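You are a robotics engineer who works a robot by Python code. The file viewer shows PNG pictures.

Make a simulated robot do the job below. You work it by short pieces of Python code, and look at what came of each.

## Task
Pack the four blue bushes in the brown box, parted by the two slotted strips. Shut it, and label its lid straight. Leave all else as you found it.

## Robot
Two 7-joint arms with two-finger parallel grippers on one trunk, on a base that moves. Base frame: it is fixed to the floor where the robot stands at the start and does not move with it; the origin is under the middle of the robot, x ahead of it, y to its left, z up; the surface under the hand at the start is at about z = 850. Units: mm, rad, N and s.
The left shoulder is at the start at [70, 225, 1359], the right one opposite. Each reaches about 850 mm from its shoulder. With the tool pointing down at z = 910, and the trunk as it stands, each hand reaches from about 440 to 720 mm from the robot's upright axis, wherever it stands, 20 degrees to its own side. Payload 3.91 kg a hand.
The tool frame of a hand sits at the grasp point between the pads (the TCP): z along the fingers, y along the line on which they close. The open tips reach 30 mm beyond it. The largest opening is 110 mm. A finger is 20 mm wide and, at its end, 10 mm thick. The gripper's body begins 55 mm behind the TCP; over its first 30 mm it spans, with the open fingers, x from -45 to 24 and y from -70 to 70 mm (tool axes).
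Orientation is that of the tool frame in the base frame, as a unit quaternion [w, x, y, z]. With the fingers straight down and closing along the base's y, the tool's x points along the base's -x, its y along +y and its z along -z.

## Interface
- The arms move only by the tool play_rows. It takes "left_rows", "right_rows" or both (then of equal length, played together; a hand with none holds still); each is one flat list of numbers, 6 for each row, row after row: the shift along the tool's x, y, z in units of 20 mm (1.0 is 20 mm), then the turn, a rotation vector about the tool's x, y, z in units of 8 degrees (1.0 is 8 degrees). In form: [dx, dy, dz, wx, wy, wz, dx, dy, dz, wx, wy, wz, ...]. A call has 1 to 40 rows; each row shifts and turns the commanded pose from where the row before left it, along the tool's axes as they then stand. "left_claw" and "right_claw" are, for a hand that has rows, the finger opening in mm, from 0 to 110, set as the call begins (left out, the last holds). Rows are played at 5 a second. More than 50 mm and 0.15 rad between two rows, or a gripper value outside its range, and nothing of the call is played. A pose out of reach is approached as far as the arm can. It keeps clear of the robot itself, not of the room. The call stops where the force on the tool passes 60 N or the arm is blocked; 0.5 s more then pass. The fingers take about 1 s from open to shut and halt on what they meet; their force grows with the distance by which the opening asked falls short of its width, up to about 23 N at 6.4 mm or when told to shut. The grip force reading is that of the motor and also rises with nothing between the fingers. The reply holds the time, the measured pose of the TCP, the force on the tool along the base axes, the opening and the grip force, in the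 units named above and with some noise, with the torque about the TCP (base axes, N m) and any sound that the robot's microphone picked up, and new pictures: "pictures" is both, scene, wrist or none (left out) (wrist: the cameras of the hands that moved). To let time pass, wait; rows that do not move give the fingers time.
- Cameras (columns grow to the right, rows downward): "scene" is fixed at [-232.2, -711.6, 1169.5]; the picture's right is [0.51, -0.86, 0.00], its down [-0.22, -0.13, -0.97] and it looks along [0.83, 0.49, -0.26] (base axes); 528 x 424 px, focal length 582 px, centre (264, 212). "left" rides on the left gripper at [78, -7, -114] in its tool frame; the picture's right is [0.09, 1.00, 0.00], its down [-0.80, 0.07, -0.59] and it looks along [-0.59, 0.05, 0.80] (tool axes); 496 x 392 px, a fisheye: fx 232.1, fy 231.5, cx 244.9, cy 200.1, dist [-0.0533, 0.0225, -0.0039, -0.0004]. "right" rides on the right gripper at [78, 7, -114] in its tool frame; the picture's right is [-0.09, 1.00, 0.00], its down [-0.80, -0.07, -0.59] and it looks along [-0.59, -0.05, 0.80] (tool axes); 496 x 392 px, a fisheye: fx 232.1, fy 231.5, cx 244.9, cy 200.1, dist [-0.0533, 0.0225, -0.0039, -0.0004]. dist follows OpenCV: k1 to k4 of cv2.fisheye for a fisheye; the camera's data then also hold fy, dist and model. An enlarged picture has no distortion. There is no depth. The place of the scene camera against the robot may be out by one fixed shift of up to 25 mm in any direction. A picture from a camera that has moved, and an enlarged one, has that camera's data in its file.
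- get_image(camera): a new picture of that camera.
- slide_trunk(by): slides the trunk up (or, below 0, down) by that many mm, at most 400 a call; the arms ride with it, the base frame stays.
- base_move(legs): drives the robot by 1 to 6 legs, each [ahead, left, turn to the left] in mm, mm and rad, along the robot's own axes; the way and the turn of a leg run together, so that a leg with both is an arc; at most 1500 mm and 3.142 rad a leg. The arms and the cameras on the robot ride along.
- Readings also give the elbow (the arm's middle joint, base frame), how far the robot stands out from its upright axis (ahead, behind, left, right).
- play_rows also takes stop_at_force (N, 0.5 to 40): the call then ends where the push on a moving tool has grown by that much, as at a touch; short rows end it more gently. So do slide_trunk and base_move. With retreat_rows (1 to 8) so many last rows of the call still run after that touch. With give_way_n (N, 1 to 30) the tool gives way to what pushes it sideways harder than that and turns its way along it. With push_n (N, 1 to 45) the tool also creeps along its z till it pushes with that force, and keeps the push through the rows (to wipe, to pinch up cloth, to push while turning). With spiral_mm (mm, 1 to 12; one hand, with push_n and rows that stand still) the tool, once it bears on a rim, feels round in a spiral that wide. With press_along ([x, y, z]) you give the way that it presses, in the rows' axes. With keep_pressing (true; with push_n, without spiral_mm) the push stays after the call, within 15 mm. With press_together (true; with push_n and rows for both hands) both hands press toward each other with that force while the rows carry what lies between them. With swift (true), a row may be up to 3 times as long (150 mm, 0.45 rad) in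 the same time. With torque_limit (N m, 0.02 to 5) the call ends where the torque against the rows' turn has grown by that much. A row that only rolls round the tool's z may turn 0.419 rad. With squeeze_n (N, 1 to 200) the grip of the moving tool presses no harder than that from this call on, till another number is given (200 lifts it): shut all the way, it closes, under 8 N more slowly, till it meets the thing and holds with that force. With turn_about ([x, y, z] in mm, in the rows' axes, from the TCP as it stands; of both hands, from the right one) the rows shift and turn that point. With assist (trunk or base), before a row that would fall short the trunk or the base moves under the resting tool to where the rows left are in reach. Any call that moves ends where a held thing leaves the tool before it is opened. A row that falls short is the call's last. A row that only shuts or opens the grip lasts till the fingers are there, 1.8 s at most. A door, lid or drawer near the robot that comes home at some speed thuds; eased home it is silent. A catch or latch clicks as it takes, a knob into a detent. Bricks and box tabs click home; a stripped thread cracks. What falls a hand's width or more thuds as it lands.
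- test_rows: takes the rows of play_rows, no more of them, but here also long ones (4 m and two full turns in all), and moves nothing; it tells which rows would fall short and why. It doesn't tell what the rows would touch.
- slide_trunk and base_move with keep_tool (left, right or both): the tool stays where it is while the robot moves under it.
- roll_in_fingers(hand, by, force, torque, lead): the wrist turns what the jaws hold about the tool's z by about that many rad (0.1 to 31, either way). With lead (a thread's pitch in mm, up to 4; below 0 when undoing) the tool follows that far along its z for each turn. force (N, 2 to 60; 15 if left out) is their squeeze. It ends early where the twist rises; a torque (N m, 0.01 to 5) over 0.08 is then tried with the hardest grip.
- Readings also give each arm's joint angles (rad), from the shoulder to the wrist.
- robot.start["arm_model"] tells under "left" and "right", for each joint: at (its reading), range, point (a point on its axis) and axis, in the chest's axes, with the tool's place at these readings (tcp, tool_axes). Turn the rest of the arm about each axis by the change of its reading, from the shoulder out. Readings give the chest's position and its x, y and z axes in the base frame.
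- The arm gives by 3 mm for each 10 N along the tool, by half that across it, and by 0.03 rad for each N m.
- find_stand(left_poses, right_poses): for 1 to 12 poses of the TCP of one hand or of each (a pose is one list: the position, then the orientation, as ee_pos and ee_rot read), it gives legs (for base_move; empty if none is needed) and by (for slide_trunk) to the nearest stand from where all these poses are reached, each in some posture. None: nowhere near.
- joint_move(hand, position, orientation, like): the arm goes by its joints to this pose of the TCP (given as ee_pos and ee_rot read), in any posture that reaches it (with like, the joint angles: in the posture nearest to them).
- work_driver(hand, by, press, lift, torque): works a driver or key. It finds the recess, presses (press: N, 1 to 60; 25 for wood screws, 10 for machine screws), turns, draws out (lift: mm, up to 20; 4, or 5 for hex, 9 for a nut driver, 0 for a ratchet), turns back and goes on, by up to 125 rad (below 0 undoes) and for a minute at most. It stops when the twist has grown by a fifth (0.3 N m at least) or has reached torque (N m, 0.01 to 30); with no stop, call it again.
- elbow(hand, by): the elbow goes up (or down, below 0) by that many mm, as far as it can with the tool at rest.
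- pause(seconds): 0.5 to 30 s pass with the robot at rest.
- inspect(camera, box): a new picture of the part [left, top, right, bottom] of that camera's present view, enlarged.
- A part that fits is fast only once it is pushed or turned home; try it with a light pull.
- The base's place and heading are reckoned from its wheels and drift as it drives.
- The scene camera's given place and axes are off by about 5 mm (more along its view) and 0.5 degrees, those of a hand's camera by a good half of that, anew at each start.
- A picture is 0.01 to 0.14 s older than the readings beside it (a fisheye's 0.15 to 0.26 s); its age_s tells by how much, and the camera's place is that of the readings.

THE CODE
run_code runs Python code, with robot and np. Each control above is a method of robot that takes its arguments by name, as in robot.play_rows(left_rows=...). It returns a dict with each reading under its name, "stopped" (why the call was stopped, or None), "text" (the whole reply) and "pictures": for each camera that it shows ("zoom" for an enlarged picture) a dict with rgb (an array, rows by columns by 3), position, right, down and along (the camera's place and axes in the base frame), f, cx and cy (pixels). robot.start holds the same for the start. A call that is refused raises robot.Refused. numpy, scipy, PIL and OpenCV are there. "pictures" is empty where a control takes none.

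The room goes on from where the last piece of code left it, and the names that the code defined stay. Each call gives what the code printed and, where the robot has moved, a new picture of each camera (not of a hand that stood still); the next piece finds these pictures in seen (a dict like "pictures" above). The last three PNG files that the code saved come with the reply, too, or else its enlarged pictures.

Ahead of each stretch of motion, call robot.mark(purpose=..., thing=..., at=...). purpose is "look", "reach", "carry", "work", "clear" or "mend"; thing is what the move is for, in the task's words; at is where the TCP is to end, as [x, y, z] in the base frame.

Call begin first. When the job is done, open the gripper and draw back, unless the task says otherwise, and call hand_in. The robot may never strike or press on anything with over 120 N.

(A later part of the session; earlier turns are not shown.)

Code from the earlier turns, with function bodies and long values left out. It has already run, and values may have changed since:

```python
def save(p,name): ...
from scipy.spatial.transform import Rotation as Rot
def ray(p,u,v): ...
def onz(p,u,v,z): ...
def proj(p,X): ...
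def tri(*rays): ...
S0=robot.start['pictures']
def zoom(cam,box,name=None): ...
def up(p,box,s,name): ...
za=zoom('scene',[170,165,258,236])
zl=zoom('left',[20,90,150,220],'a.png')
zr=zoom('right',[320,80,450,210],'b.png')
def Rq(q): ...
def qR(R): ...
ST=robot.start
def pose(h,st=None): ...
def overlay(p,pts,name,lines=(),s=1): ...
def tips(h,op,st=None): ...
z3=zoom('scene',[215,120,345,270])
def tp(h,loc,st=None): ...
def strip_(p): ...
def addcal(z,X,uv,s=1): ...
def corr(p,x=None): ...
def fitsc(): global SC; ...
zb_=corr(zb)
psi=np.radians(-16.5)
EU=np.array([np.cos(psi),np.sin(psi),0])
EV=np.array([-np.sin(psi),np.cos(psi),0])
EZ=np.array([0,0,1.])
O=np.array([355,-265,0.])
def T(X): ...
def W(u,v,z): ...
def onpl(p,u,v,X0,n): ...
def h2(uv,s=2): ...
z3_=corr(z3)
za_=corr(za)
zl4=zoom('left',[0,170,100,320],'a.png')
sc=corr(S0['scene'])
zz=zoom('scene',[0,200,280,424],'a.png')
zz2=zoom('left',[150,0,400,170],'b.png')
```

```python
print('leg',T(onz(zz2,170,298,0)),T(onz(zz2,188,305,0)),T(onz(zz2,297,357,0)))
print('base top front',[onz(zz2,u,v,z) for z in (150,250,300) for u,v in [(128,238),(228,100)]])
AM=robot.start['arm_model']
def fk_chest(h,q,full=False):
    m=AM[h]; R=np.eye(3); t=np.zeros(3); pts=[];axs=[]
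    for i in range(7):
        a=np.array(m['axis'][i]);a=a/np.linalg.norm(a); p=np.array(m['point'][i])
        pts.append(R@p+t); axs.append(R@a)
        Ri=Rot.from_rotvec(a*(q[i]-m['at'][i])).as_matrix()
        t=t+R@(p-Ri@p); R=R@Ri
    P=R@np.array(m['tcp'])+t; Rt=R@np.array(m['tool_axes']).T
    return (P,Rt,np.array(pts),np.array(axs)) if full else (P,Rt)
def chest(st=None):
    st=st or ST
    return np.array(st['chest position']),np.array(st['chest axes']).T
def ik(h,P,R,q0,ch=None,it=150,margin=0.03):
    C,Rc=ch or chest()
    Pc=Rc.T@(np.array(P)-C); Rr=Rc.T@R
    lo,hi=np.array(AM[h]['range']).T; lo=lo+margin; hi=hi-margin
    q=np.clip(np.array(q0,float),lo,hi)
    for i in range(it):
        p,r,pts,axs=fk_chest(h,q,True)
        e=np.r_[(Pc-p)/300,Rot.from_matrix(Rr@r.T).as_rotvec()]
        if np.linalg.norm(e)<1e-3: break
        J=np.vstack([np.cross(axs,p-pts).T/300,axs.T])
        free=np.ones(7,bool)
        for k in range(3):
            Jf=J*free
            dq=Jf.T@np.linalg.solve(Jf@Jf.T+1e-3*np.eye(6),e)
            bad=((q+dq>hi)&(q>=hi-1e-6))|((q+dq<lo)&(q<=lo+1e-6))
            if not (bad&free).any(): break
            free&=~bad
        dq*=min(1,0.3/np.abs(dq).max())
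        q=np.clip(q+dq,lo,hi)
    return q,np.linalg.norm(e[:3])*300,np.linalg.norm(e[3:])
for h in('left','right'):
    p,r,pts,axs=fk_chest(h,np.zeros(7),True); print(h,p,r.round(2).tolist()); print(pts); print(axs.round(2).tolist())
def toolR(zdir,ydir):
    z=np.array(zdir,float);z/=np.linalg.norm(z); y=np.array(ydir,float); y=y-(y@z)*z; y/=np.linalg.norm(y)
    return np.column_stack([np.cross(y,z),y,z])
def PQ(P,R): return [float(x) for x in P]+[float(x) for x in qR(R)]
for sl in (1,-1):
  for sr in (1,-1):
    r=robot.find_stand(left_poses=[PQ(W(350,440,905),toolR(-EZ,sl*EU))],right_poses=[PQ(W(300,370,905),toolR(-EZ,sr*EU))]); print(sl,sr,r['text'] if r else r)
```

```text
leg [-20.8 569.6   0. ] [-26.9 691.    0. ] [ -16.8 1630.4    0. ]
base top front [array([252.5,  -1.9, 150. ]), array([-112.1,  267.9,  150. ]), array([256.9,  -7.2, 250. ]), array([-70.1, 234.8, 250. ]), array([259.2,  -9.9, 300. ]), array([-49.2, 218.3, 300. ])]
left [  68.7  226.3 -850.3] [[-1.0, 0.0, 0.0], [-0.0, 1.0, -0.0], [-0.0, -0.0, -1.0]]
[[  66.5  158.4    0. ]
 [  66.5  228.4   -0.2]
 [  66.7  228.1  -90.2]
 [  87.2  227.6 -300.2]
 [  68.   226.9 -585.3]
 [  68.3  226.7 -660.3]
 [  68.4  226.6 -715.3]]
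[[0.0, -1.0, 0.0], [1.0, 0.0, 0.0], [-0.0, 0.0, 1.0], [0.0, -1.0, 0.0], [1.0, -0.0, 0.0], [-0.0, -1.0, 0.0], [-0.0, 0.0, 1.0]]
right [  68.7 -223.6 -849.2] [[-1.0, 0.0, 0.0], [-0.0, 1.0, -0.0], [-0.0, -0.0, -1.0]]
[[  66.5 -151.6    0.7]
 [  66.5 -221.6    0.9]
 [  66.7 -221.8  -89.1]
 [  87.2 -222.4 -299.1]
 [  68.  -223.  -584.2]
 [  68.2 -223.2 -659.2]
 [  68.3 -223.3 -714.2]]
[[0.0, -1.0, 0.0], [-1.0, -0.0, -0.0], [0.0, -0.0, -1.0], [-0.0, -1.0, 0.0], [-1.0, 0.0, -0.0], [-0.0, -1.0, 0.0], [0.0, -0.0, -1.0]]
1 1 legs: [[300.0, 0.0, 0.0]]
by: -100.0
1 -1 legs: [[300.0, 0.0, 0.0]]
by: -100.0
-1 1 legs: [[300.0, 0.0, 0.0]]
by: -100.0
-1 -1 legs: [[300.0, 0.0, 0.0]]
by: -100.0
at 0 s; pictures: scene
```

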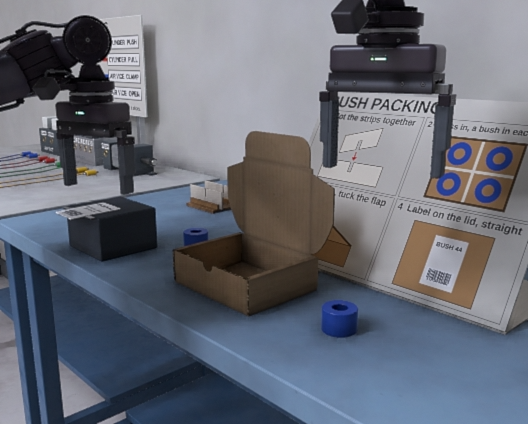

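```python
zz_=corr(zz)
for v in (550,590): print(v,T(onpl(zz_,237,403,W(0,v,0),EV)),T(onpl(zz_,125,410,W(0,v,0),EV)),T(onpl(zz_,383,318,W(0,v,0),EV)))
print('table corner',T(onz(zz_,0,45,850)))
print('column',[onz(zz2,u,v,250) for u,v in [(113,90),(172,97)]])
def chest_at(u,v,hd,z):
    X=W(u,v,0); R=Rot.from_euler('z',hd).as_matrix()
    return np.array([X[0],X[1],z]),R
rng=np.random.default_rng(0)
def iks(h,P,R,ch,n=12,q0=None):
    lo,hi=np.array(AM[h]['range']).T; out=[]
    for i in range(n):
        s=np.array(q0) if (i==0 and q0 is not None) else rng.uniform(lo,hi)*0.7+np.array([0.3,0,0,0.4,0,0,0])
        q,ep,er=ik(h,P,R,s,ch,it=60)
        if ep<1 and er<0.01: out.append(q)
    return out
def marg(h,q):
    lo,hi=np.array(AM[h]['range']).T; return np.minimum(q-lo,hi-q).min()
def best(h,P,R,ch,n=10,q0=None):
    o=iks(h,P,R,ch,n,q0)
    if not o: return None
    q=max(o,key=lambda q:marg(h,q)); return q
np.set_printoptions(precision=2)
for (u,v,z) in [(-260,330,1260),(-220,330,1300),(-220,400,1260),(-220,200,1260)]:
    ch=chest_at(u,v,psi,z); print(u,v,z)
    for s in (1,-1):
        print('  L',s,best('left',W(350,435,905),toolR(-EZ,s*EU),ch,6),' R',best('right',W(300,370,905),toolR(-EZ,s*EU),ch,6))
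```

```text
550 [144.3 550.  333.6] [ -1.8 550.  391.4] [381.3 550.  362.8]
590 [164.9 590.  304.5] [ 13.7 590.  364.4] [410.1 590.  334.8]
table corner [-74.8 599.2 850. ]
column [array([-57.2, -90.1, 250. ]), array([-60.8,  75.8, 250. ])]
-260 330 1260
  L 1 [ 0.72 -0.12 -0.37  1.03  0.71 -1.8  -1.91]  R [ 1.49 -0.16 -1.85  0.72 -1.33  0.15 -2.23]
code10:34: RuntimeWarning: divide by zero encountered in scalar divide
  dq*=min(1,0.3/np.abs(dq).max())
  L -1 [ 0.74 -0.13 -0.39  0.99  0.82 -1.8   1.14]  R [ 1.67 -0.2  -2.25  0.89 -1.04  0.5   1.2 ]
-220 330 1300
  L 1 [ 1.27  0.24 -1.48  0.92 -1.41 -0.24  0.65]  R [ 0.47 -0.24 -0.55  1.22  0.31 -1.75  1.85]
  L -1 [ 1.62  0.17 -2.21  1.1  -1.02  0.32 -2.13]  R [ 1.57 -0.11 -2.11  1.03 -1.09  0.26  1.21]
-220 400 1260
  L 1 [ 1.57  0.04 -1.97  0.96 -1.24  0.23  0.95]  R [ 0.4  -0.17 -0.36  1.46 -0.02 -1.9   1.99]
  L -1 [ 0.57 -0.19 -0.35  1.22  0.15 -1.83  1.83]  R [ 1.41  0.2  -1.64  1.2  -1.42 -0.1   1.  ]
-220 200 1260
  L 1 [ 1.64  0.53 -2.04  1.22 -1.19  0.2   0.71]  R None
  L -1 [ 1.72  0.5  -2.19  1.25 -1.09  0.29 -2.36]  R None
at 0 s; pictures: none, as the robot has not moved
```

```python
from scipy.spatial.transform import Slerp, RotationSpline
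from scipy.interpolate import CubicSpline, PchipInterpolator
np.set_printoptions(precision=1)
# poster plane
for lean in (15,20,25):
    n=np.cos(np.radians(lean))*EU-np.sin(np.radians(lean))*EZ
    print(lean,T(onpl(zl4,218,320,W(189,0,850),n)),T(onpl(sc,313,135,W(189,0,850),n)),T(onpl(sc,527,107,W(189,0,850),n)),T(onpl(sc,460,98,W(189,0,850),n)))
def dense(wps,blend=0.35,n=40):
    # wps: list of (P,R); polyline with rounded corners
    def lerp(a,b,t):
        return (a[0]+(b[0]-a[0])*t, a[1]@Rot.from_rotvec(Rot.from_matrix(a[1].T@b[1]).as_rotvec()*t).as_matrix())
    wps=[(np.array(p,float),np.array(r)) for p,r in wps]
    out=[wps[0]]; cur=wps[0]
    for i in range(1,len(wps)):
        if i<len(wps)-1 and blend>0:
            a=lerp(wps[i],wps[i-1],blend); b=lerp(wps[i],wps[i+1],blend)
            out+=[lerp(cur,a,t) for t in np.linspace(0,1,n)[1:]]
            out+=[lerp(lerp(a,wps[i],t),lerp(wps[i],b,t),t) for t in np.linspace(0,1,n)[1:]]
            cur=b
        else:
            out+=[lerp(cur,wps[i],t) for t in np.linspace(0,1,n)[1:]]; cur=wps[i]
    return out,lerp
def sample(wps,step=36,rstep=0.115,N=None,blend=0.35,ease=True):
    D,lerp=dense(wps,blend)
    c=np.r_[0,np.cumsum([max(np.linalg.norm(b[0]-a[0])/step,Rot.from_matrix(a[1].T@b[1]).magnitude()/rstep,1e-9) for a,b in zip(D[:-1],D[1:])])]
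    n0=max(1,int(np.ceil(c[-1]+(2 if ease and c[-1]>1.5 else 0))))
    n=N or n0
    w=np.ones(n)
    if ease and n>=4: w[0]=w[-1]=0.35; w[1]=w[-2]=0.72
    s=np.cumsum(w)/w.sum()*c[-1]; out=[]
    for x in s:
        i=min(max(np.searchsorted(c,x)-1,0),len(D)-2); out.append(lerp(D[i],D[i+1],min(1,(x-c[i])/(c[i+1]-c[i]))))
    return out
def torows(p0,poses):
    rows=[];P,R=p0
    for p,r in poses:
        rows+=list(R.T@(p-P)/20)+list(Rot.from_matrix(R.T@r).as_rotvec()/np.radians(8)); P,R=p,r
    return [round(float(x),5) for x in rows]
def plan(left=None,right=None,step=36,rstep=0.115,blend=0.35,ease=True,N=None,hold=0,start=None):
    W_={h:w for h,w in(('left',left),('right',right)) if w is not None}
    p0={h:(start or {}).get(h) or pose(h) for h in W_}
    n=N or max(len(sample([p0[h]]+W_[h],step,rstep,None,blend,ease)) for h in W_)
    return {h+'_rows':torows(p0[h],sample([p0[h]]+W_[h],step,rstep,n,blend,ease))+[0.]*6*hold for h in W_}
def rep(r):
    global ST
    ST={**ST,**r}
    print('t',r.get('time_s'),'stopped',r.get('stopped'))
    for h in('left','right'):
        if h+'_ee_pos' in r:
            P,R=pose(h); f=np.array(r[h+'_ft_force'])
            print(' ',h,'T',T(P),'z',np.round([R[:,2]@EU,R[:,2]@EV,R[2,2]],3).tolist(),'y',np.round([R[:,1]@EU,R[:,1]@EV,R[2,1]],3).tolist(),'F',np.array([f@EU,f@EV,f[2]]),'open',r[h+'_opening'],'grip',r[h+'_finger_force'],'q',np.round(r[h+'_joint angles'],2).tolist())
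    keys=('time_s','left_','right_','trunk','robot x','stands','chest','at ')
    ex=[l for l in r['text'].split('\n') if not l.startswith(keys)]
    if ex: print('  ',ex)
    return r
def pathik(h,wps,q0,ch):
    q=np.array(q0); worst=0; m=9; lo,hi=np.array(AM[h]['range']).T; mid=(lo+hi)/2; jump=0
    for P,R in sample(wps,30,0.1):
        qo=q.copy()
        g=-((q-mid)/((hi-lo)/2))**5*0.08
        q,ep,er=ik(h,P,R,q+g,ch,it=40); worst=max(worst,ep+er*200); m=min(m,marg(h,q)); jump=max(jump,np.abs(q-qo).max())
    print('   ',h,'err %.1f margin %.2f jump %.2f'%(worst,m,jump),np.round(q,2).tolist())
    return q
Rs=toolR(-EZ,-EU); R0=toolR(-EZ,EV)
drive=np.array([240,20,0.])
ch0=chest(); ch1=(ch0[0]+drive,ch0[1])
Lpre=(W(350,439,1030)-drive,Rs); Rpre=(W(200,190,1085)-drive,Rs)
ql=pathik('left',[pose('left'),Lpre],ST['left_joint angles'],ch0)
qr=pathik('right',[pose('right'),Rpre],ST['right_joint angles'],ch0)
ql=pathik('left',[(Lpre[0]+drive,Rs),(W(350,439,904),Rs),(W(350,439,990),Rs),(W(200,520,1060),Rs)],ql,ch1)
qr=pathik('right',[(Rpre[0]+drive,Rs),(W(300,368,1000),Rs),(W(300,368,904),Rs),(W(300,368,1000),Rs)],qr,ch1)
rows=plan([Lpre],[Rpre]); print(len(rows['left_rows'])//6); print(robot.test_rows(**rows)['text'])
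```

```text
15 [ 260.2  104.6 1115.8] [ 242.5   33.2 1049.8] [ 259.  -297.5 1111.3] [ 260.8 -208.6 1118. ]
20 [ 285.6   99.1 1115.3] [ 260.6   49.7 1046.7] [ 283.4 -287.  1109.3] [ 285.8 -194.7 1116.1]
25 [ 312.5   93.3 1114.8] [ 279.2   66.8 1043.4] [ 308.9 -276.  1107.1] [ 312.2 -180.1 1114.1]
    left err 7.4 margin 0.03 jump 0.12 [0.61, -0.18, -0.39, 1.26, 0.26, -1.89, 1.45]
    right err 0.2 margin 0.03 jump 0.13 [-0.87, 2.54, 0.74, 2.27, -0.93, 0.2, 1.78]
    left err 55.6 margin 0.03 jump 0.35 [0.06, -0.05, -0.13, 2.01, -0.1, -1.98, 1.51]
    right err 208.3 margin 0.03 jump 0.13 [-1.12, 2.54, 0.86, 1.96, -0.78, 0.14, 1.6]
14
every row is in reach
at 0 s; pictures: scene
```

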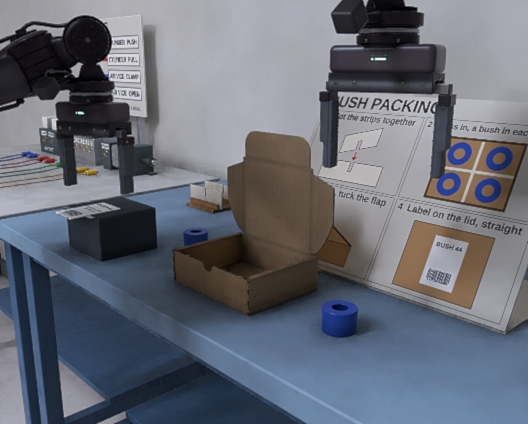

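```python
def longrows(h,wps,p0=None): return torows(p0 or pose(h),[(np.array(p,float),r) for p,r in wps])
def test(left=None,right=None):
    kw={}
    if left: kw['left_rows']=longrows('left',left)
    if right: kw['right_rows']=longrows('right',right)
    if left and right:
        n=max(len(v) for v in kw.values())
        for k in kw: kw[k]=kw[k]+[0.]*(n-len(kw[k]))
    try: print(robot.test_rows(**kw)['text'])
    except robot.Refused as e: print('refused',e)
def sh(wps,d): return [(np.array(p)-d,r) for p,r in wps]
for d in ([240,20,0],[240,20,60],[240,60,0],[270,40,40]):
    d=np.array(d,float); print(d)
    test(left=sh([(W(350,439,1010),Rs),(W(350,439,904),Rs),(W(350,439,970),Rs),(W(200,520,1030),Rs)],d))
    test(right=sh([(W(200,190,1075),Rs),(W(300,368,1000),Rs),(W(300,368,904),Rs),(W(300,368,1000),Rs)],d))
```

```text
[240.  20.   0.]
left hand would fall short: row 4 (row 4: joint 6 at its end (1 is at the shoulder); short by 44.0 mm and 0.0 rad; another posture of the arm reaches the last pose; with assist the robot looks for a place from which the rows are in reach)
right hand would fall short: row 2, 3, 4 (row 2: joint 1, 2 at its end (1 is at the shoulder); short by 174.0 mm and 0.0 rad; another posture of the arm reaches the last pose; with assist the robot looks for a place from which the rows are in reach)
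[240.  20.  60.]
left hand would fall short: row 2 (row 2: the arm would meet the robot's body; short by 98.0 mm and 0.0 rad; another posture of the arm reaches the last pose; with assist the robot looks for a place from which the rows are in reach)
right hand would fall short: row 2, 3, 4 (row 2: joint 1, 2 at its end (1 is at the shoulder); short by 209.0 mm and 0.0 rad; another posture of the arm reaches the last pose; with assist the robot looks for a place from which the rows are in reach)
[240.  60.   0.]
left hand would fall short: row 1, 2, 3, 4 (row 1: the arm would meet the robot's body; short by 5.0 mm and 0.035 rad; another posture of the arm reaches the last pose; with assist the robot looks for a place from which the rows are in reach)
right hand would fall short: row 2, 3, 4 (row 2: joint 1, 2 at its end (1 is at the shoulder); short by 137.0 mm and 0.0 rad; another posture of the arm reaches the last pose; with assist the robot looks for a place from which the rows are in reach)
[270.  40.  40.]
left hand would fall short: row 2, 3 (row 2: the arm would meet the robot's body; short by 98.0 mm and 0.0 rad; another posture of the arm reaches the last pose; with assist the robot looks for a place from which the rows are in reach)
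right hand would fall short: row 2, 3, 4 (row 2: joint 1, 2 at its end (1 is at the shoulder); short by 171.0 mm and 0.0 rad; another posture of the arm reaches the last pose; with assist the robot looks for a place from which the rows are in reach)
at 0 s; pictures: scene
```

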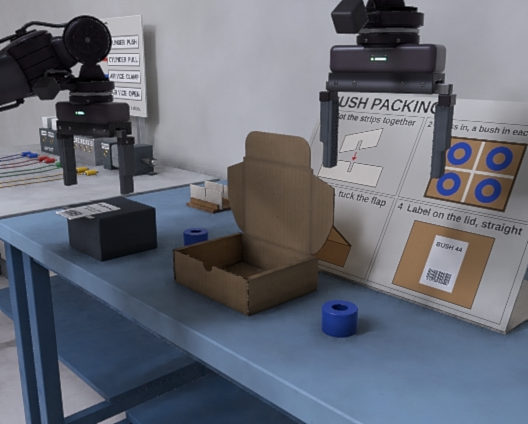

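```python
def _R(ax,a):
    a=np.asarray(a,float); c,s=np.cos(a),np.sin(a); M=np.zeros(a.shape+(3,3)); i,j,k={'x':(0,1,2),'y':(1,2,0),'z':(2,0,1)}[ax]
    M[...,i,i]=1; M[...,j,j]=c; M[...,k,k]=c; M[...,j,k]=-s; M[...,k,j]=s; return M
_j4=np.linspace(0.14,2.8,200); _sx=20-20*np.cos(_j4)+300*np.sin(_j4); _d=np.hypot(_sx,285+20*np.sin(_j4)+300*np.cos(_j4))
LO,HI=np.array(AM['left']['range']).T
def allik(h,P,R,ch,n7=121,n6=81):
    sg=1 if h=='left' else -1
    C,Rc=ch; Pc=Rc.T@(np.array(P)-C); Rt=Rc.T@R
    S=np.array([66.5,225*sg+3.4,0]); L7=Rt@np.diag([-1,1,-1.]); W6=Pc-190*Rt[:,2]
    j7=np.linspace(-3,3,n7); j6=np.linspace(-2.007,2.007,n6)
    L6=L7@_R('z',-sg*j7); w=np.einsum('nji,j->ni',L6,S-W6)
    def f(w,j6):
        c,s=np.cos(j6),np.sin(j6)
        sx=c*w[...,0]-s*w[...,2]; sz=s*w[...,0]+c*w[...,2]-75; sy=w[...,1]+0*sx
        d=np.sqrt(sx**2+sy**2+sz**2)
        return sx-np.interp(-d,-_d,_sx),sx,sy,sz,d
    F,_,_,_,d=f(w[:,None,:],j6[None,:]); F=np.where(d<_d[0],F,np.nan)
    i,k=np.where(F[:,:-1]*F[:,1:]<0); a7=j7[i]; a6=j6[k]+(j6[1]-j6[0])*F[i,k]/(F[i,k]-F[i,k+1])
    i,k=np.where(F[:-1]*F[1:]<0); a7=np.r_[a7,j7[i]+(j7[1]-j7[0])*F[i,k]/(F[i,k]-F[i+1,k])]; a6=np.r_[a6,j6[k]]
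    if not len(a7): return np.zeros((0,7)),np.zeros((0,3))
    L6=L7@_R('z',-sg*a7); w=np.einsum('nji,j->ni',L6,S-W6); _,sx,sy,sz,d=f(w,a6)
    a4=np.interp(-d,-_d,_j4); t5=np.arctan2(sy,sz); L5=L6@_R('y',a6); Ff=L5@_R('x',-t5); U=Ff@_R('y',a4)
    e=Rot.from_matrix(U).as_euler('YXZ'); Q=[]; E=[]
    el=S+U@np.array([20,0,-300.])
    for e_ in (e,np.c_[e[:,0]+np.pi,np.pi-e[:,1],e[:,2]+np.pi]):
        q=np.c_[-e_[:,0],sg*e_[:,1],sg*e_[:,2],a4,sg*t5,a6,a7]
        q[:,0]=(q[:,0]+2)%(2*np.pi)-2; q[:,1:3]=(q[:,1:3]+np.pi)%(2*np.pi)-np.pi
        ok=((q>LO)&(q<HI)).all(1)&~((sg*el[:,1]<170)&(el[:,0]<230))
        Q.append(q[ok]);E.append(el[ok])
    return np.vstack(Q),np.vstack(E)@Rc.T+C
def mg(Q): return np.minimum(Q-LO,HI-Q).min(-1)
def dp(h,wps,ch,q0=None,step=40,verbose=True,fam=None):
    poses=[wps[0]]+sample(wps,step,0.15,blend=0,ease=False) if len(wps)>1 else wps
    prev=None;hist=[]
    for n,(P,R) in enumerate(poses):
        Q,E=allik(h,P,R,ch)
        if fam is not None: k=fam(Q);Q=Q[k];E=E[k]
        if not len(Q):
            if verbose: print('   ',h,'no solution at',n,len(poses),T(P))
            return -1,None
        m=mg(Q)
        if prev is None:
            v=m.copy() if q0 is None else np.where(np.abs(Q-np.array(q0)).max(1)<0.4,9,-9.); arg=None
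        else:
            Dm=np.abs(Q[:,None]-prev[0][None]).max(2); Vv=np.where(Dm<0.42,np.minimum(prev[1][None],m[:,None]),-9.)
            arg=(Vv-0.01*Dm+1e-3*mg(prev[0])[None]).argmax(1); v=Vv[np.arange(len(Q)),arg]
        if v.max()<0:
            if verbose: print('   ',h,'broken at',n,len(poses),T(P))
            return -1,None
        prev=(Q,v); hist.append((Q,arg,E))
    i=(prev[1]+0.01*mg(prev[0])).argmax(); val=prev[1][i]; qs=[];es=[]
    for Q,arg,E in hist[::-1]:
        qs.append(Q[i]); es.append(E[i]); i=arg[i] if arg is not None else 0
    qs=np.array(qs[::-1])
    if verbose: print('   ',h,'margin %.2f'%val,qs[0].round(2).tolist(),qs[-1].round(2).tolist(),'elbow zmin',np.min(np.array(es)[:,2]).round())
    return val,qs
for h in('left','right'):
    Q,E=allik(h,*pose(h),chest()); i=np.abs(Q-ST[h+'_joint angles']).max(1).argmin(); print(len(Q),Q[i].round(2).tolist(),E[i])
# map for tool down (default yaw), left arm, by family
ch=(np.array([0,0,0.]),np.eye(3))
for dz in (-350,-450,-530):
  for name,fam in (('out',lambda Q:(Q[:,5]>-1.3)&(Q[:,1]<1.5)),('down',lambda Q:Q[:,5]<-1.3)):
    print(dz,name,'y=',list(range(-100,501,75)))
    for x in range(250,701,75):
        row=[]
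        for y in range(-100,501,75):
            Q,E=allik('left',[x,y,dz],toolR([0,0,-1],[0,1,0]),ch); Q=Q[fam(Q)]
            row.append('%4.2f'%mg(Q).max() if len(Q) else ' -  ')
        print('  ',x,' '.join(row))
```

```text
20 [0.13, -0.12, -0.72, 1.83, -0.02, -2.0, 0.75] [ 122.2  177.2 1066.1]
45 [0.07, 1.94, -0.43, 1.87, -1.13, 0.25, 1.83] [  81.4 -506.7 1457.1]
-350 out y= [-100, -25, 50, 125, 200, 275, 350, 425, 500]
   250 0.20 0.36 0.23 0.08 0.03 0.05 0.10 0.26 0.45
   325 0.18 0.25 0.16 0.00 0.17 0.24 0.21 0.20 0.30
   400 0.10 0.15 0.05 0.13 0.28 0.32 0.29 0.27 0.25
   475 0.15 0.16 0.20 0.26 0.37 0.36 0.33 0.31 0.30
   550 0.02 0.28 0.32 0.37 0.38 0.37 0.34 0.33 0.32
   625  -    -   0.23 0.32 0.35 0.34 0.34 0.27  -  
   700  -    -    -    -    -    -    -    -    -  
-350 down y= [-100, -25, 50, 125, 200, 275, 350, 425, 500]
   250  -    -   0.01 0.06 0.01 0.02 0.05 0.00  -  
   325 0.01  -    -    -   0.01 0.01  -    -    -  
   400  -   0.01  -    -    -    -    -    -   0.02
   475 0.09 0.06 0.04 0.02 0.01 0.01 0.02 0.05 0.09
   550 0.01 0.15 0.13 0.10 0.08 0.08 0.10 0.14 0.20
   625  -   0.12 0.25 0.27 0.21 0.22 0.29 0.42 0.46
   700  -    -    -    -   0.37 0.36  -    -    -  
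-450 out y= [-100, -25, 50, 125, 200, 275, 350, 425, 500]
   250 0.15 0.25 0.15 0.06 0.30 0.31 0.38 0.28 0.28
   325 0.10 0.15 0.06 0.20 0.36 0.48 0.47 0.51 0.45
   400 0.15 0.15 0.20 0.30 0.41 0.46 0.48 0.46 0.48
   475 0.15 0.28 0.32 0.39 0.46 0.45 0.47 0.45 0.47
   550 0.03 0.23 0.42 0.44 0.44 0.46 0.46 0.46 0.46
   625  -    -   0.25 0.40 0.49 0.47 0.46 0.32  -  
   700  -    -    -    -    -    -    -    -    -  
-450 down y= [-100, -25, 50, 125, 200, 275, 350, 425, 500]
   250 0.27 0.28 0.32 0.33 0.30 0.30 0.33 0.28 0.27
   325 0.28 0.27 0.28 0.30 0.31 0.31 0.29 0.27 0.27
   400  -   0.28 0.27 0.27 0.27 0.27 0.27 0.27 0.29
   475 0.12 0.01 0.30 0.29 0.28 0.28 0.29 0.31 0.38
   550 0.03 0.21 0.30 0.34 0.36 0.36 0.40 0.48 0.60
   625  -    -   0.25 0.40 0.51 0.59 0.59 0.51  -  
   700  -    -    -    -    -    -    -    -    -  
-530 out y= [-100, -25, 50, 125, 200, 275, 350, 425, 500]
   250 0.15 0.15 0.23 0.39 0.54 0.55 0.61 0.71 0.80
   325 0.26 0.24 0.30 0.41 0.55 0.60 0.65 0.71 0.73
   400 0.24 0.33 0.36 0.45 0.54 0.59 0.62 0.62 0.65
   475 0.12 0.34 0.45 0.51 0.55 0.56 0.56 0.60 0.64
   550  -   0.17 0.37 0.49 0.55 0.61 0.68 0.69 0.45
   625  -    -    -    -   0.37 0.35  -    -    -  
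   700  -    -    -    -    -    -    -    -    -  
-530 down y= [-100, -25, 50, 125, 200, 275, 350, 425, 500]
   250 0.41 0.52 0.56 0.59 0.54 0.46 0.32 0.29 0.39
   325 0.30 0.44 0.52 0.53 0.49 0.43 0.38 0.41 0.51
   400  -   0.37 0.45 0.47 0.47 0.46 0.48 0.54 0.58
   475  -   0.30 0.43 0.48 0.51 0.54 0.58 0.62 0.68
   550  -    -   0.32 0.44 0.54 0.61 0.67 0.70  -  
   625  -    -    -    -    -    -    -    -    -  
   700  -    -    -    -    -    -    -    -    -
at 0 s; pictures: none, as the robot has not moved
```

```python
X_,Y_=np.array([1.,0,0]),np.array([0,1.,0])
def Rax(ax,deg): return Rot.from_rotvec(np.array(ax,float)/np.linalg.norm(ax)*np.radians(deg)).as_matrix()
def mate(M,tilt=0,yaw=0,gap=0,ox=0,oy=0,offA=32,offB=35,zt=8,hA=38):
    # M: slot mouth of strip A; returns right and left TCP poses; gap = B's slotted edge short of A's slotted edge (negative: engaged)
    G=Rax(EZ,yaw)@Rax(X_,-tilt); m=G@Y_; a=G@X_; b=G@EZ
    Rr=np.column_stack([-a,b,m]); Rl=np.column_stack([b,-a,-m])
    Pr=M-a*offA-m*zt
    Pl=M-m*gap+m*zt-b*offB+a*ox-b*oy
    return (Pr,Rr),(Pl,Rl)
drive=np.array([250,30,0.]); ch1=(np.array([3.8,-1.8,1357.7])+drive,np.eye(3))
famout=lambda Q:(Q[:,1]<1.5)
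for M in ([650,30,1100],[700,30,1120],[620,30,1150]):
  for tilt in (0,25):
    M=np.array(M,float); print(M,tilt)
    r0,l0=mate(M,tilt,0,-38); r1,l1=mate(M,tilt,0,6); r2,l2=mate(M,tilt,0,6,20,70); r3,l3=mate(M,tilt,0,-150,20,70)
    dp('left',[(W(350,439,1010),Rs),(W(350,439,904),Rs),(W(350,439,970),Rs),(W(250,560,1040),Rs),l3,l2,l1,l0],ch1,fam=famout)
    dp('right',[(W(200,190,1075),Rs),(W(300,368,1000),Rs),(W(300,368,904),Rs),(W(300,368,980),Rs),r0],ch1,fam=famout)
```

```text
[ 650.   30. 1100.] 0
    left margin 0.35 [1.7, 0.01, -2.17, 1.08, -1.08, 0.39, -2.3] [1.02, 1.02, -1.82, 1.81, 0.18, 0.79, -2.2] elbow zmin 1209.0
    right margin 0.23 [2.0, 0.8, -2.13, 2.28, -1.2, 0.08, 1.7] [0.08, 0.71, -0.46, 1.94, -0.89, 0.5, 2.04] elbow zmin 1126.0
[ 650.   30. 1100.] 25
    left margin 0.35 [1.7, 0.01, -2.17, 1.08, -1.08, 0.39, -2.3] [0.59, 0.74, -1.52, 1.47, 0.54, 1.15, -2.05] elbow zmin 1120.0
    right margin 0.23 [2.0, 0.8, -2.13, 2.28, -1.2, 0.08, 1.7] [0.3, 0.77, -0.52, 2.11, -1.07, 0.11, 2.3] elbow zmin 1151.0
[ 700.   30. 1120.] 0
    left margin 0.35 [1.7, 0.01, -2.17, 1.08, -1.08, 0.39, -2.3] [1.01, 0.97, -1.66, 1.7, 0.08, 0.84, -2.15] elbow zmin 1211.0
    right margin 0.23 [2.0, 0.8, -2.13, 2.28, -1.2, 0.08, 1.7] [0.32, 0.74, -0.61, 1.84, -0.8, 0.57, 2.15] elbow zmin 1145.0
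[ 700.   30. 1120.] 25
    left margin 0.35 [1.7, 0.01, -2.17, 1.08, -1.08, 0.39, -2.3] [0.67, 0.68, -1.5, 1.36, 0.59, 1.16, -1.9] elbow zmin 1126.0
    right margin 0.23 [2.0, 0.8, -2.13, 2.28, -1.2, 0.08, 1.7] [0.64, 0.85, -0.8, 1.99, -0.93, 0.25, 2.4] elbow zmin 1198.0
[ 620.   30. 1150.] 0
    left margin 0.35 [1.7, 0.01, -2.17, 1.08, -1.08, 0.39, -2.3] [0.21, 1.0, -0.67, 2.01, -0.57, 0.66, -2.5] elbow zmin 1155.0
    right margin 0.23 [2.0, 0.8, -2.13, 2.28, -1.2, 0.08, 1.7] [-0.06, 0.63, -0.24, 2.15, -1.02, 0.4, 2.13] elbow zmin 1112.0
[ 620.   30. 1150.] 25
    left margin 0.35 [1.7, 0.01, -2.17, 1.08, -1.08, 0.39, -2.3] [0.73, 0.88, -1.7, 1.72, 0.65, 1.0, -2.02] elbow zmin 1146.0
    right margin 0.22 [2.0, 0.8, -2.13, 2.28, -1.2, 0.08, 1.7] [0.28, 0.79, -0.4, 2.29, -1.12, 0.1, 2.48] elbow zmin 1155.0
at 0 s; pictures: none, as the robot has not moved
```

```python
def simj(h,q0,q1,ch=None,n=9):
    C,Rc=ch or chest()
    for t in np.linspace(0,1,n):
        p,r,pts,axs=fk_chest(h,np.array(q0)*(1-t)+np.array(q1)*t,True)
        print('     tcp',T(C+Rc@p).round(),'zdir',(Rc@r[:,2]).round(2).tolist(),'elbow',T(C+Rc@pts[3]).round())
Lpre=(W(340,439,1025)-drive,Rs); Rpre=(W(215,190,1075)-drive,Rs)
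for h,p in (('left',Lpre),('right',Rpre)):
    Q,E=allik(h,*p,chest()); k=np.argsort(E[:,2]); Q=Q[k];E=E[k]
    for q,e in list(zip(Q,E))[::4]: print(h,q.round(2).tolist(),e.round(),round(mg(q),2))
```

```text
left [0.53, -0.2, -0.34, 1.34, 0.03, -1.91, 1.65] [ 235.  161. 1115.] 0.1
left [0.54, -0.19, -0.36, 1.34, 0.1, -1.91, 1.6] [ 236.  163. 1116.] 0.1
left [0.56, -0.16, -0.44, 1.33, 0.31, -1.91, 1.45] [ 241.  170. 1117.] 0.09
left [0.59, -0.14, -0.51, 1.3, 0.52, -1.93, 1.3] [ 248.  175. 1121.] 0.08
left [0.61, -0.13, -0.56, 1.28, 0.65, -1.94, 1.2] [ 254.  178. 1125.] 0.07
left [0.57, -0.34, -0.02, 1.25, -0.79, -1.96, 2.24] [ 239.  127. 1130.] 0.05
left [0.66, -0.11, -0.64, 1.24, 0.86, -1.97, 1.05] [ 264.  181. 1132.] 0.04
left [0.69, -0.1, -0.69, 1.2, 0.99, -1.99, 0.95] [ 271.  183. 1138.] 0.01
left [1.47, 0.12, -1.63, 1.02, -1.45, -0.05, -2.53] [ 369.  242. 1325.] 0.02
left [1.56, 0.11, -1.8, 1.07, -1.35, 0.1, -2.46] [ 371.  240. 1349.] 0.11
left [1.63, 0.09, -1.93, 1.1, -1.27, 0.21, -2.4] [ 371.  236. 1367.] 0.19
left [1.72, 0.06, -2.11, 1.15, -1.14, 0.34, -2.3] [ 369.  227. 1392.] 0.33
left [1.8, 0.02, -2.25, 1.2, -1.0, 0.44, -2.2] [ 366.  217. 1413.] 0.32
left [1.86, -0.02, -2.37, 1.23, -0.87, 0.52, -2.1] [ 362.  206. 1430.] 0.2
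left [1.94, -0.09, -2.52, 1.28, -0.67, 0.6, -1.95] [ 354.  188. 1449.] 0.04
right [1.71, 0.88, -1.79, 2.21, -1.43, 0.0, 1.61] [ 275. -442. 1379.] 0.03
right [-1.1, 2.36, 0.97, 2.24, -1.18, 0.1, 1.66] [ 275. -424. 1447.] 0.05
right [-0.95, 2.45, 0.79, 2.25, -1.02, 0.15, 1.7] [ 274. -405. 1484.] 0.12
at 0 s; pictures: none, as the robot has not moved
```

```python
def pick(h,p,like,ch=None):
    Q,E=allik(h,*p,ch or chest()); i=np.linalg.norm(Q-np.array(like),axis=1).argmin(); return Q[i]
qL=pick('left',Lpre,[1.72,0.06,-2.11,1.15,-1.14,0.34,-2.3]); qR_=pick('right',Rpre,[2.0,0.8,-2.13,2.28,-1.2,0.08,1.7])
print(qL.round(2).tolist()); simj('left',ST['left_joint angles'],qL)
print(qR_.round(2).tolist()); simj('right',ST['right_joint angles'],qR_)
# direct Cartesian ways
dp('left',[pose('left'),Lpre],chest(),q0=ST['left_joint angles'])
dp('right',[pose('right'),Rpre],chest(),q0=ST['right_joint angles'])
test(left=[Lpre]); test(right=[Rpre])
```

```text
[1.72, 0.06, -2.11, 1.15, -1.14, 0.34, -2.3]
     tcp [ -48.  217. 1009.] zdir [0.0, -0.0, -1.0] elbow [-351.  361. 1065.]
     tcp [  24.  161. 1039.] zdir [0.36, -0.11, -0.93] elbow [-300.  380. 1079.]
     tcp [  64.   97. 1064.] zdir [0.54, -0.3, -0.79] elbow [-252.  399. 1104.]
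     tcp [  74.   45. 1064.] zdir [0.55, -0.48, -0.68] elbow [-210.  416. 1137.]
     tcp [  71.   26. 1038.] zdir [0.44, -0.58, -0.69] elbow [-175.  432. 1179.]
     tcp [ 71.  53. 999.] zdir [0.3, -0.55, -0.78] elbow [-148.  447. 1227.]
     tcp [ 80. 126. 971.] zdir [0.18, -0.41, -0.9] elbow [-130.  459. 1280.]
     tcp [ 97. 229. 978.] zdir [0.09, -0.19, -0.98] elbow [-123.  469. 1336.]
     tcp [ 110.  338. 1026.] zdir [0.0, -0.0, -1.0] elbow [-126.  476. 1392.]
[1.99, 0.81, -2.11, 2.23, -1.22, 0.09, 1.65]
     tcp [  58. -230. 1084.] zdir [0.0, 0.0, -1.0] elbow [-197. -310. 1459.]
     tcp [  41. -186. 1053.] zdir [0.02, 0.14, -0.99] elbow [-204. -325. 1415.]
     tcp [  31. -121. 1033.] zdir [0.03, 0.27, -0.96] elbow [-194. -327. 1373.]
     tcp [  23.  -48. 1027.] zdir [0.01, 0.37, -0.93] elbow [-169. -318. 1341.]
     tcp [  11.   20. 1033.] zdir [-0.03, 0.42, -0.91] elbow [-135. -299. 1324.]
     tcp [  -4.   72. 1044.] zdir [-0.07, 0.4, -0.91] elbow [ -97. -273. 1326.]
     tcp [ -18.  102. 1056.] zdir [-0.08, 0.32, -0.94] elbow [ -62. -243. 1347.]
     tcp [ -24.  108. 1065.] zdir [-0.06, 0.18, -0.98] elbow [ -38. -210. 1386.]
     tcp [ -15.   90. 1076.] zdir [0.0, -0.0, -1.0] elbow [ -30. -179. 1438.]
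    left margin 0.01 [0.11, -0.15, -0.69, 1.83, -0.11, -2.0, 0.8] [0.53, -0.2, -0.34, 1.34, 0.03, -1.91, 1.65] elbow zmin 1066.0
    right margin 0.12 [-0.06, 2.07, -0.43, 1.89, -0.95, 0.33, 1.9] [-0.95, 2.44, 0.8, 2.25, -1.02, 0.15, 1.7] elbow zmin 1461.0
every row is in reach
every row is in reach
at 0 s; pictures: scene
```

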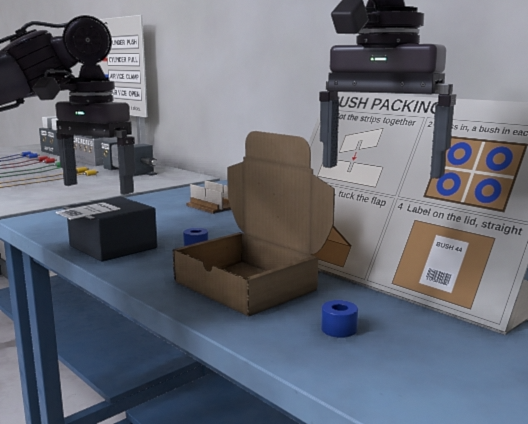

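```python
for d in ([250,30,0],[250,0,0],[265,0,0],[250,-20,0],[265,0,-50]):
    d=np.array(d,float); print(d)
    M=np.array([680,20,1110.])
    for tilt in (0,20):
        r0,l0=mate(M,tilt,0,-38); r1,l1=mate(M,tilt,0,6); r2,l2=mate(M,tilt,0,6,20,70); r3,l3=mate(M,tilt,0,-150,20,70)
        test(left=sh([(W(340,439,1010),Rs),(W(350,439,904),Rs),(W(350,439,970),Rs),(W(300,560,1020),Rax(EU,-40)@Rs),l3,l2,l1,l0],d))
    chd=(np.array([3.8,-1.8,1357.7])+d,np.eye(3))
    dp('right',[(W(215,190,1075),Rs),(W(300,368,1000),Rs),(W(300,368,904),Rs),(W(300,368,980),Rs),r0],chd,fam=famout)
```

```text
[250.  30.   0.]
left hand would fall short: row 2, 3, 4, 5, 6, 7, 8 (row 2: the arm would meet the robot's body; short by 49.0 mm and 0.0 rad; another posture of the arm reaches the last pose; with assist the robot looks for a place from which the rows are in reach)
left hand would fall short: row 2, 3, 4, 5, 6, 7, 8 (row 2: the arm would meet the robot's body; short by 49.0 mm and 0.0 rad; another posture of the arm reaches the last pose; with assist the robot looks for a place from which the rows are in reach)
    right margin 0.28 [2.04, 0.78, -2.17, 2.23, -1.17, 0.1, 1.66] [0.42, 0.86, -0.64, 2.02, -0.92, 0.29, 2.3] elbow zmin 1177.0
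[250.   0.   0.]
left hand would fall short: row 4, 5, 6, 7, 8 (row 4: the arm would meet the robot's body; short by 48.0 mm and 0.244 rad; another posture of the arm reaches the last pose; with assist the robot looks for a place from which the rows are in reach)
left hand would fall short: row 4, 5, 6, 7, 8 (row 4: the arm would meet the robot's body; short by 48.0 mm and 0.244 rad; another posture of the arm reaches the last pose; with assist the robot looks for a place from which the rows are in reach)
    right margin 0.30 [2.01, 0.68, -2.13, 2.21, -1.16, 0.11, 1.75] [0.43, 0.75, -0.66, 2.0, -0.95, 0.2, 2.3] elbow zmin 1158.0
[265.   0.   0.]
left hand would fall short: row 4, 5, 6, 7, 8 (row 4: the arm would meet the robot's body; short by 102.0 mm and 0.506 rad; another posture of the arm reaches the last pose; with assist the robot looks for a place from which the rows are in reach)
left hand would fall short: row 4, 5, 6, 7, 8 (row 4: the arm would meet the robot's body; short by 102.0 mm and 0.506 rad; another posture of the arm reaches the last pose; with assist the robot looks for a place from which the rows are in reach)
    right margin 0.25 [2.03, 0.68, -2.14, 2.27, -1.14, 0.1, 1.79] [0.38, 0.76, -0.62, 2.05, -0.96, 0.17, 2.3] elbow zmin 1154.0
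[250. -20.   0.]
left hand would fall short: row 4, 5, 6, 7, 8 (row 4: the arm would meet the robot's body; short by 50.0 mm and 0.244 rad; another posture of the arm reaches the last pose; with assist the robot looks for a place from which the rows are in reach)
left hand would fall short: row 4, 5, 6, 7, 8 (row 4: the arm would meet the robot's body; short by 50.0 mm and 0.244 rad; another posture of the arm reaches the last pose; with assist the robot looks for a place from which the rows are in reach)
    right margin 0.31 [2.07, 0.57, -2.19, 2.2, -1.06, 0.15, 1.83] [0.46, 0.7, -0.7, 1.99, -0.94, 0.15, 2.31] elbow zmin 1152.0
[265.   0. -50.]
left hand would fall short: row 1, 4, 5, 6, 7, 8 (row 1: joint 6 at its end (1 is at the shoulder); short by 184.0 mm and 1.134 rad; another posture of the arm reaches the last pose; with assist the robot looks for a place from which the rows are in reach)
left hand would fall short: row 1, 4, 5, 6, 7, 8 (row 1: joint 6 at its end (1 is at the shoulder); short by 184.0 mm and 1.134 rad; another posture of the arm reaches the last pose; with assist the robot looks for a place from which the rows are in reach)
    right margin 0.21 [2.15, 0.72, -2.07, 2.3, -1.21, 0.25, 1.81] [0.41, 0.71, -0.5, 2.13, -1.08, 0.15, 2.43] elbow zmin 1100.0
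at 0 s; pictures: scene
```

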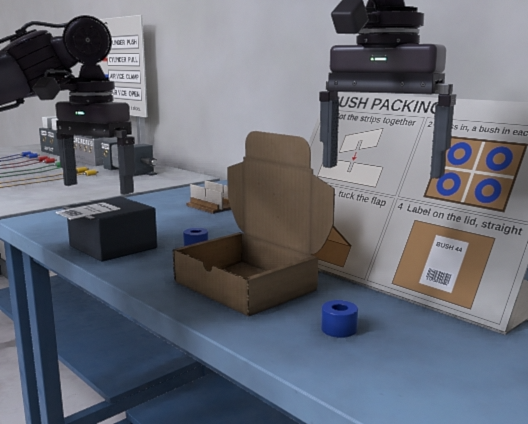

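```python
drive=np.array([250,15,0.])
def gpts(op=110):
    return np.array([[x,y,30] for x in(-10,10) for y in(-op/2-10,op/2+10)]+[[x,y,z] for x in(-45,24) for y in(-75,75) for z in(-55,-110)]+[[105,y,-114] for y in(-25,25)],float)
def simj2(h,q0,q1,ch=None,n=13):
    C,Rc=ch or chest(); out=[]
    for t in np.linspace(0,1,n):
        p,r=fk_chest(h,np.array(q0)*(1-t)+np.array(q1)*t); P=C+Rc@p
        G=np.array([T(P+Rc@r@g) for g in gpts()]); out.append(np.r_[T(P),G[:,0].max(),G[:,1].min(),G[:,2].min()])
    return np.array(out)
for tgt,Rr in [((330,480,1050),Rs),((300,520,1060),Rs),((300,520,1060),Rax(EU,-20)@Rs),((300,540,1060),Rax(EZ,-30)@Rs)]:
    p=(W(*tgt)-drive,Rr)
    Q,E=allik('left',*p,chest()); k=(Q[:,5]>-1)&(Q[:,1]<1.5); Q=Q[k]; q=Q[(mg(Q)-0.3*np.abs(Q[:,2])).argmax()]
    print(tgt,q.round(2).tolist()); print(simj2('left',ST['left_joint angles'],q,n=9).round())
```

```text
(330, 480, 1050) [1.85, 0.2, -2.2, 1.31, -1.07, 0.4, -2.3]
[[ -48.  217. 1009.   16.  138.  979.]
 [  27.  164. 1046.   72.   78. 1005.]
 [  66.  102. 1076.  135.   39. 1014.]
 [  75.   54. 1078.  138.   10. 1009.]
 [  72.   42. 1051.  103.  -27.  987.]
 [  72.   79. 1011.  122.    7.  966.]
 [  81.  164.  985.  148.  108.  951.]
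 [  93.  278.  997.  163.  188.  959.]
 [  96.  394. 1051.  170.  289. 1021.]]
(300, 520, 1060) [1.9, 0.36, -2.2, 1.47, -1.09, 0.35, -2.33]
[[ -48.  217. 1009.   16.  138.  979.]
 [  27.  172. 1049.   72.   84. 1007.]
 [  67.  118. 1081.  136.   54. 1018.]
 [  77.   77. 1085.  139.   29. 1015.]
 [  75.   72. 1059.  106.    3.  997.]
 [  74.  116. 1021.  126.   44.  980.]
 [  78.  205.  999.  145.  147.  962.]
 [  79.  320. 1011.  149.  228.  971.]
 [  66.  434. 1061.  140.  329. 1031.]]
(300, 520, 1060) [1.77, 0.57, -2.05, 1.42, -1.01, 0.51, -2.5]
[[ -48.  217. 1009.   16.  138.  979.]
 [  29.  186. 1036.   73.   97.  993.]
 [  77.  148. 1059.  145.   81.  996.]
 [  98.  120. 1061.  161.   71.  992.]
 [ 103.  123. 1042.  138.   55.  978.]
 [ 103.  166. 1015.  151.   94.  969.]
 [  98.  244. 1002.  164.  183.  970.]
 [  87.  341. 1017.  157.  282.  983.]
 [  66.  434. 1061.  141.  375. 1029.]]
(300, 540, 1060) [1.95, 0.36, -2.31, 1.48, -1.0, 0.41, -2.85]
[[ -48.  217. 1009.   16.  138.  979.]
 [  27.  168. 1052.   76.   80. 1007.]
 [  65.  111. 1084.  134.   55. 1018.]
 [  73.   68. 1085.  128.   13. 1015.]
 [  70.   66. 1055.  107.   -6. 1001.]
 [  70.  115. 1014.  134.   50.  983.]
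 [  76.  212.  991.  148.  145.  944.]
 [  79.  334. 1006.  152.  242.  964.]
 [  66.  454. 1061.  153.  351. 1031.]]
at 0 s; pictures: none, as the robot has not moved
```

```python
def mate(M,tilt=0,yaw=0,gap=0,ox=0,oy=0,roll=0,offA=32,offB=35,zt=8,ztB=None):
    G=Rax(EZ,yaw)@Rax(X_,-tilt)@Rax(Y_,roll); m=G@Y_; a=G@X_; b=G@EZ
    Rr=np.column_stack([-a,b,m]); Rl=np.column_stack([b,-a,-m])
    Pr=M-a*offA-m*zt
    Pl=M-m*gap+m*(ztB or zt)-b*offB+a*ox-b*oy
    return (Pr,Rr),(Pl,Rl)
d=np.array([250,0,0.]); chd=(np.array([3.8,-1.8,1357.7])+d,np.eye(3))
M=np.array([680,20,1110.])
for roll in (0,-45,-90):
  for tilt in (15,):
    print('roll',roll)
    r0,l0=mate(M,tilt,0,-38,roll=roll); r1,l1=mate(M,tilt,0,6,roll=roll); r2,l2=mate(M,tilt,0,6,20,70,roll=roll); r3,l3=mate(M,tilt,0,-150,20,70,roll=roll)
    print(l0[1][:,0].round(2),r0[1][:,0].round(2))
    for via in ([(W(350,500,1010),Rax(Y_,-50)@Rs)],[(W(350,500,1010),Rax(Y_,-45)@Rs),(np.array([760,230,1070.]),Rax(EZ,-45)@Rax(Y_,-75)@Rs)]):
        test(left=sh([(W(340,439,1010),Rs),(W(350,439,904),Rs),(W(350,439,960),Rs)]+via+[l3,l2,l1,l0],d))
    dp('right',[(W(215,190,1075),Rs),(W(300,368,1000),Rs),(W(300,368,904),Rs),(W(300,368,980),Rs),r0],chd,fam=famout)
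```

```text
roll 0
[0.  0.3 1. ] [-1. -0. -0.]
left hand would fall short: row 7, 8 (row 7: joint 5, 7 at its end (1 is at the shoulder); short by 35.0 mm and 0.0 rad; another posture of the arm reaches the last pose; with assist the robot looks for a place from which the rows are in reach)
left hand would fall short: row 8, 9 (row 8: joint 5, 7 at its end (1 is at the shoulder); short by 34.0 mm and 0.0 rad; another posture of the arm reaches the last pose; with assist the robot looks for a place from which the rows are in reach)
    right margin 0.30 [2.01, 0.68, -2.13, 2.21, -1.16, 0.11, 1.75] [0.38, 0.75, -0.64, 1.98, -0.9, 0.27, 2.25] elbow zmin 1153.0
roll -45
[-0.7  0.2  0.7] [-0.7 -0.2 -0.7]
left hand would fall short: row 5 (row 5: the arm would meet the robot's body; short by 64.0 mm and 1.518 rad; another posture of the arm reaches the last pose; with assist the robot looks for a place from which the rows are in reach)
every row is in reach
    right margin 0.30 [2.01, 0.68, -2.13, 2.21, -1.16, 0.11, 1.75] [0.46, 0.81, -0.8, 1.92, -0.78, 0.34, 1.45] elbow zmin 1170.0
roll -90
[-1.  0.  0.] [-0.  -0.3 -1. ]
every row is in reach
every row is in reach
    right margin 0.30 [2.01, 0.68, -2.13, 2.21, -1.16, 0.11, 1.75] [0.55, 0.79, -0.86, 1.82, -0.77, 0.39, 0.65] elbow zmin 1176.0
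at 0 s; pictures: scene
```

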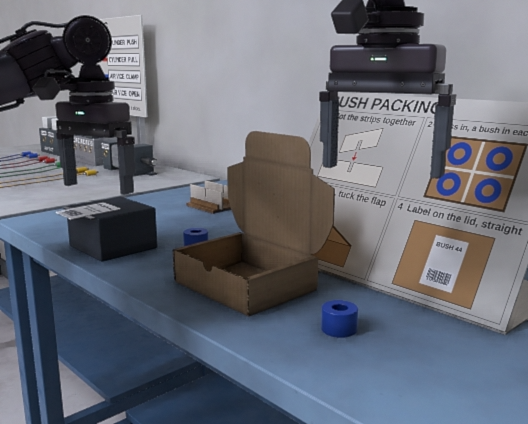

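```python
drive=np.array([250,0,0.])
Lpre=(W(340,439,1015)-drive,Rs); Rpre=(W(215,185,1075)-drive,Rs)
def mark(p,t,at): robot.mark(purpose=p,thing=t,at=[float(round(x,1)) for x in at])
def go(left=None,right=None,step=36,rstep=0.115,blend=0.35,ease=True,hold=0,N=None,check=True,**kw):
    rows=plan(left,right,step,rstep,blend,ease,N,hold)
    if check:
        t=robot.test_rows(**rows)['text']
        if 'every row is in reach' not in t: print('NOT PLAYED:',t); return None
    return rep(robot.play_rows(**rows,**kw))
mark('reach','long slotted strip',Lpre[0])
go(left=[Lpre],left_claw=30)
```

```text
t 3.8 stopped None
  left T [  99.8  369.5 1014.7] z [-0.002, -0.003, -1.0] y [-1.0, 0.006, 0.002] F [0.4 0.4 0.4] open 30.5 grip 0.0 q [0.52, -0.1, -0.43, 1.39, 0.4, -1.92, 1.32]
  right T [  61.1 -233.6 1081.4] z [-0.004, 0.001, -1.0] y [-0.284, 0.959, 0.002] F [ 0.1 -0.9 -0.7] open 109.8 grip 0.1 q [0.11, 1.94, -0.46, 1.89, -1.13, 0.24, 1.84]
   ["left joints allow a turn about the tool's z of: [1.047, -2.094]"]
at 4 s; pictures: scene, left
```

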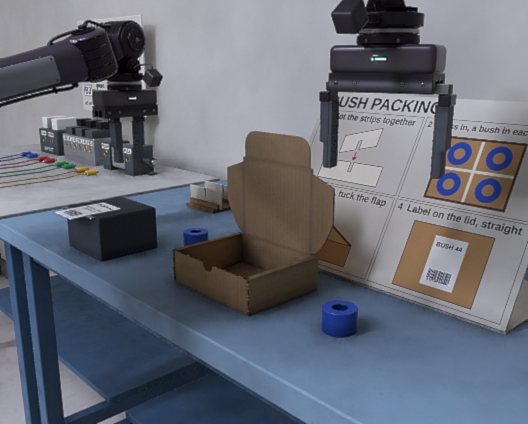

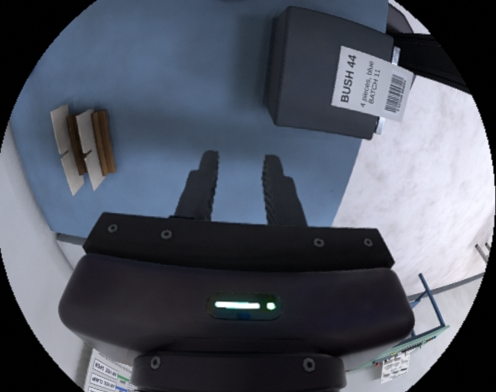

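```python
L1=seen['left']
zw=zoom('left',[0,0,496,392],'a.png'); zs=zoom('left',[45,95,130,205],'b.png'); zlb=zoom('left',[320,30,425,140],'c.png')
for z in (zw,zs,zlb): print(z['f'],z['cx'],z['cy'])
```

```text
115.6 247.8 247.8
577.4 812.2 453.1
440.1 -152.7 616.3
at 4 s; pictures: a.png, b.png, c.png
```

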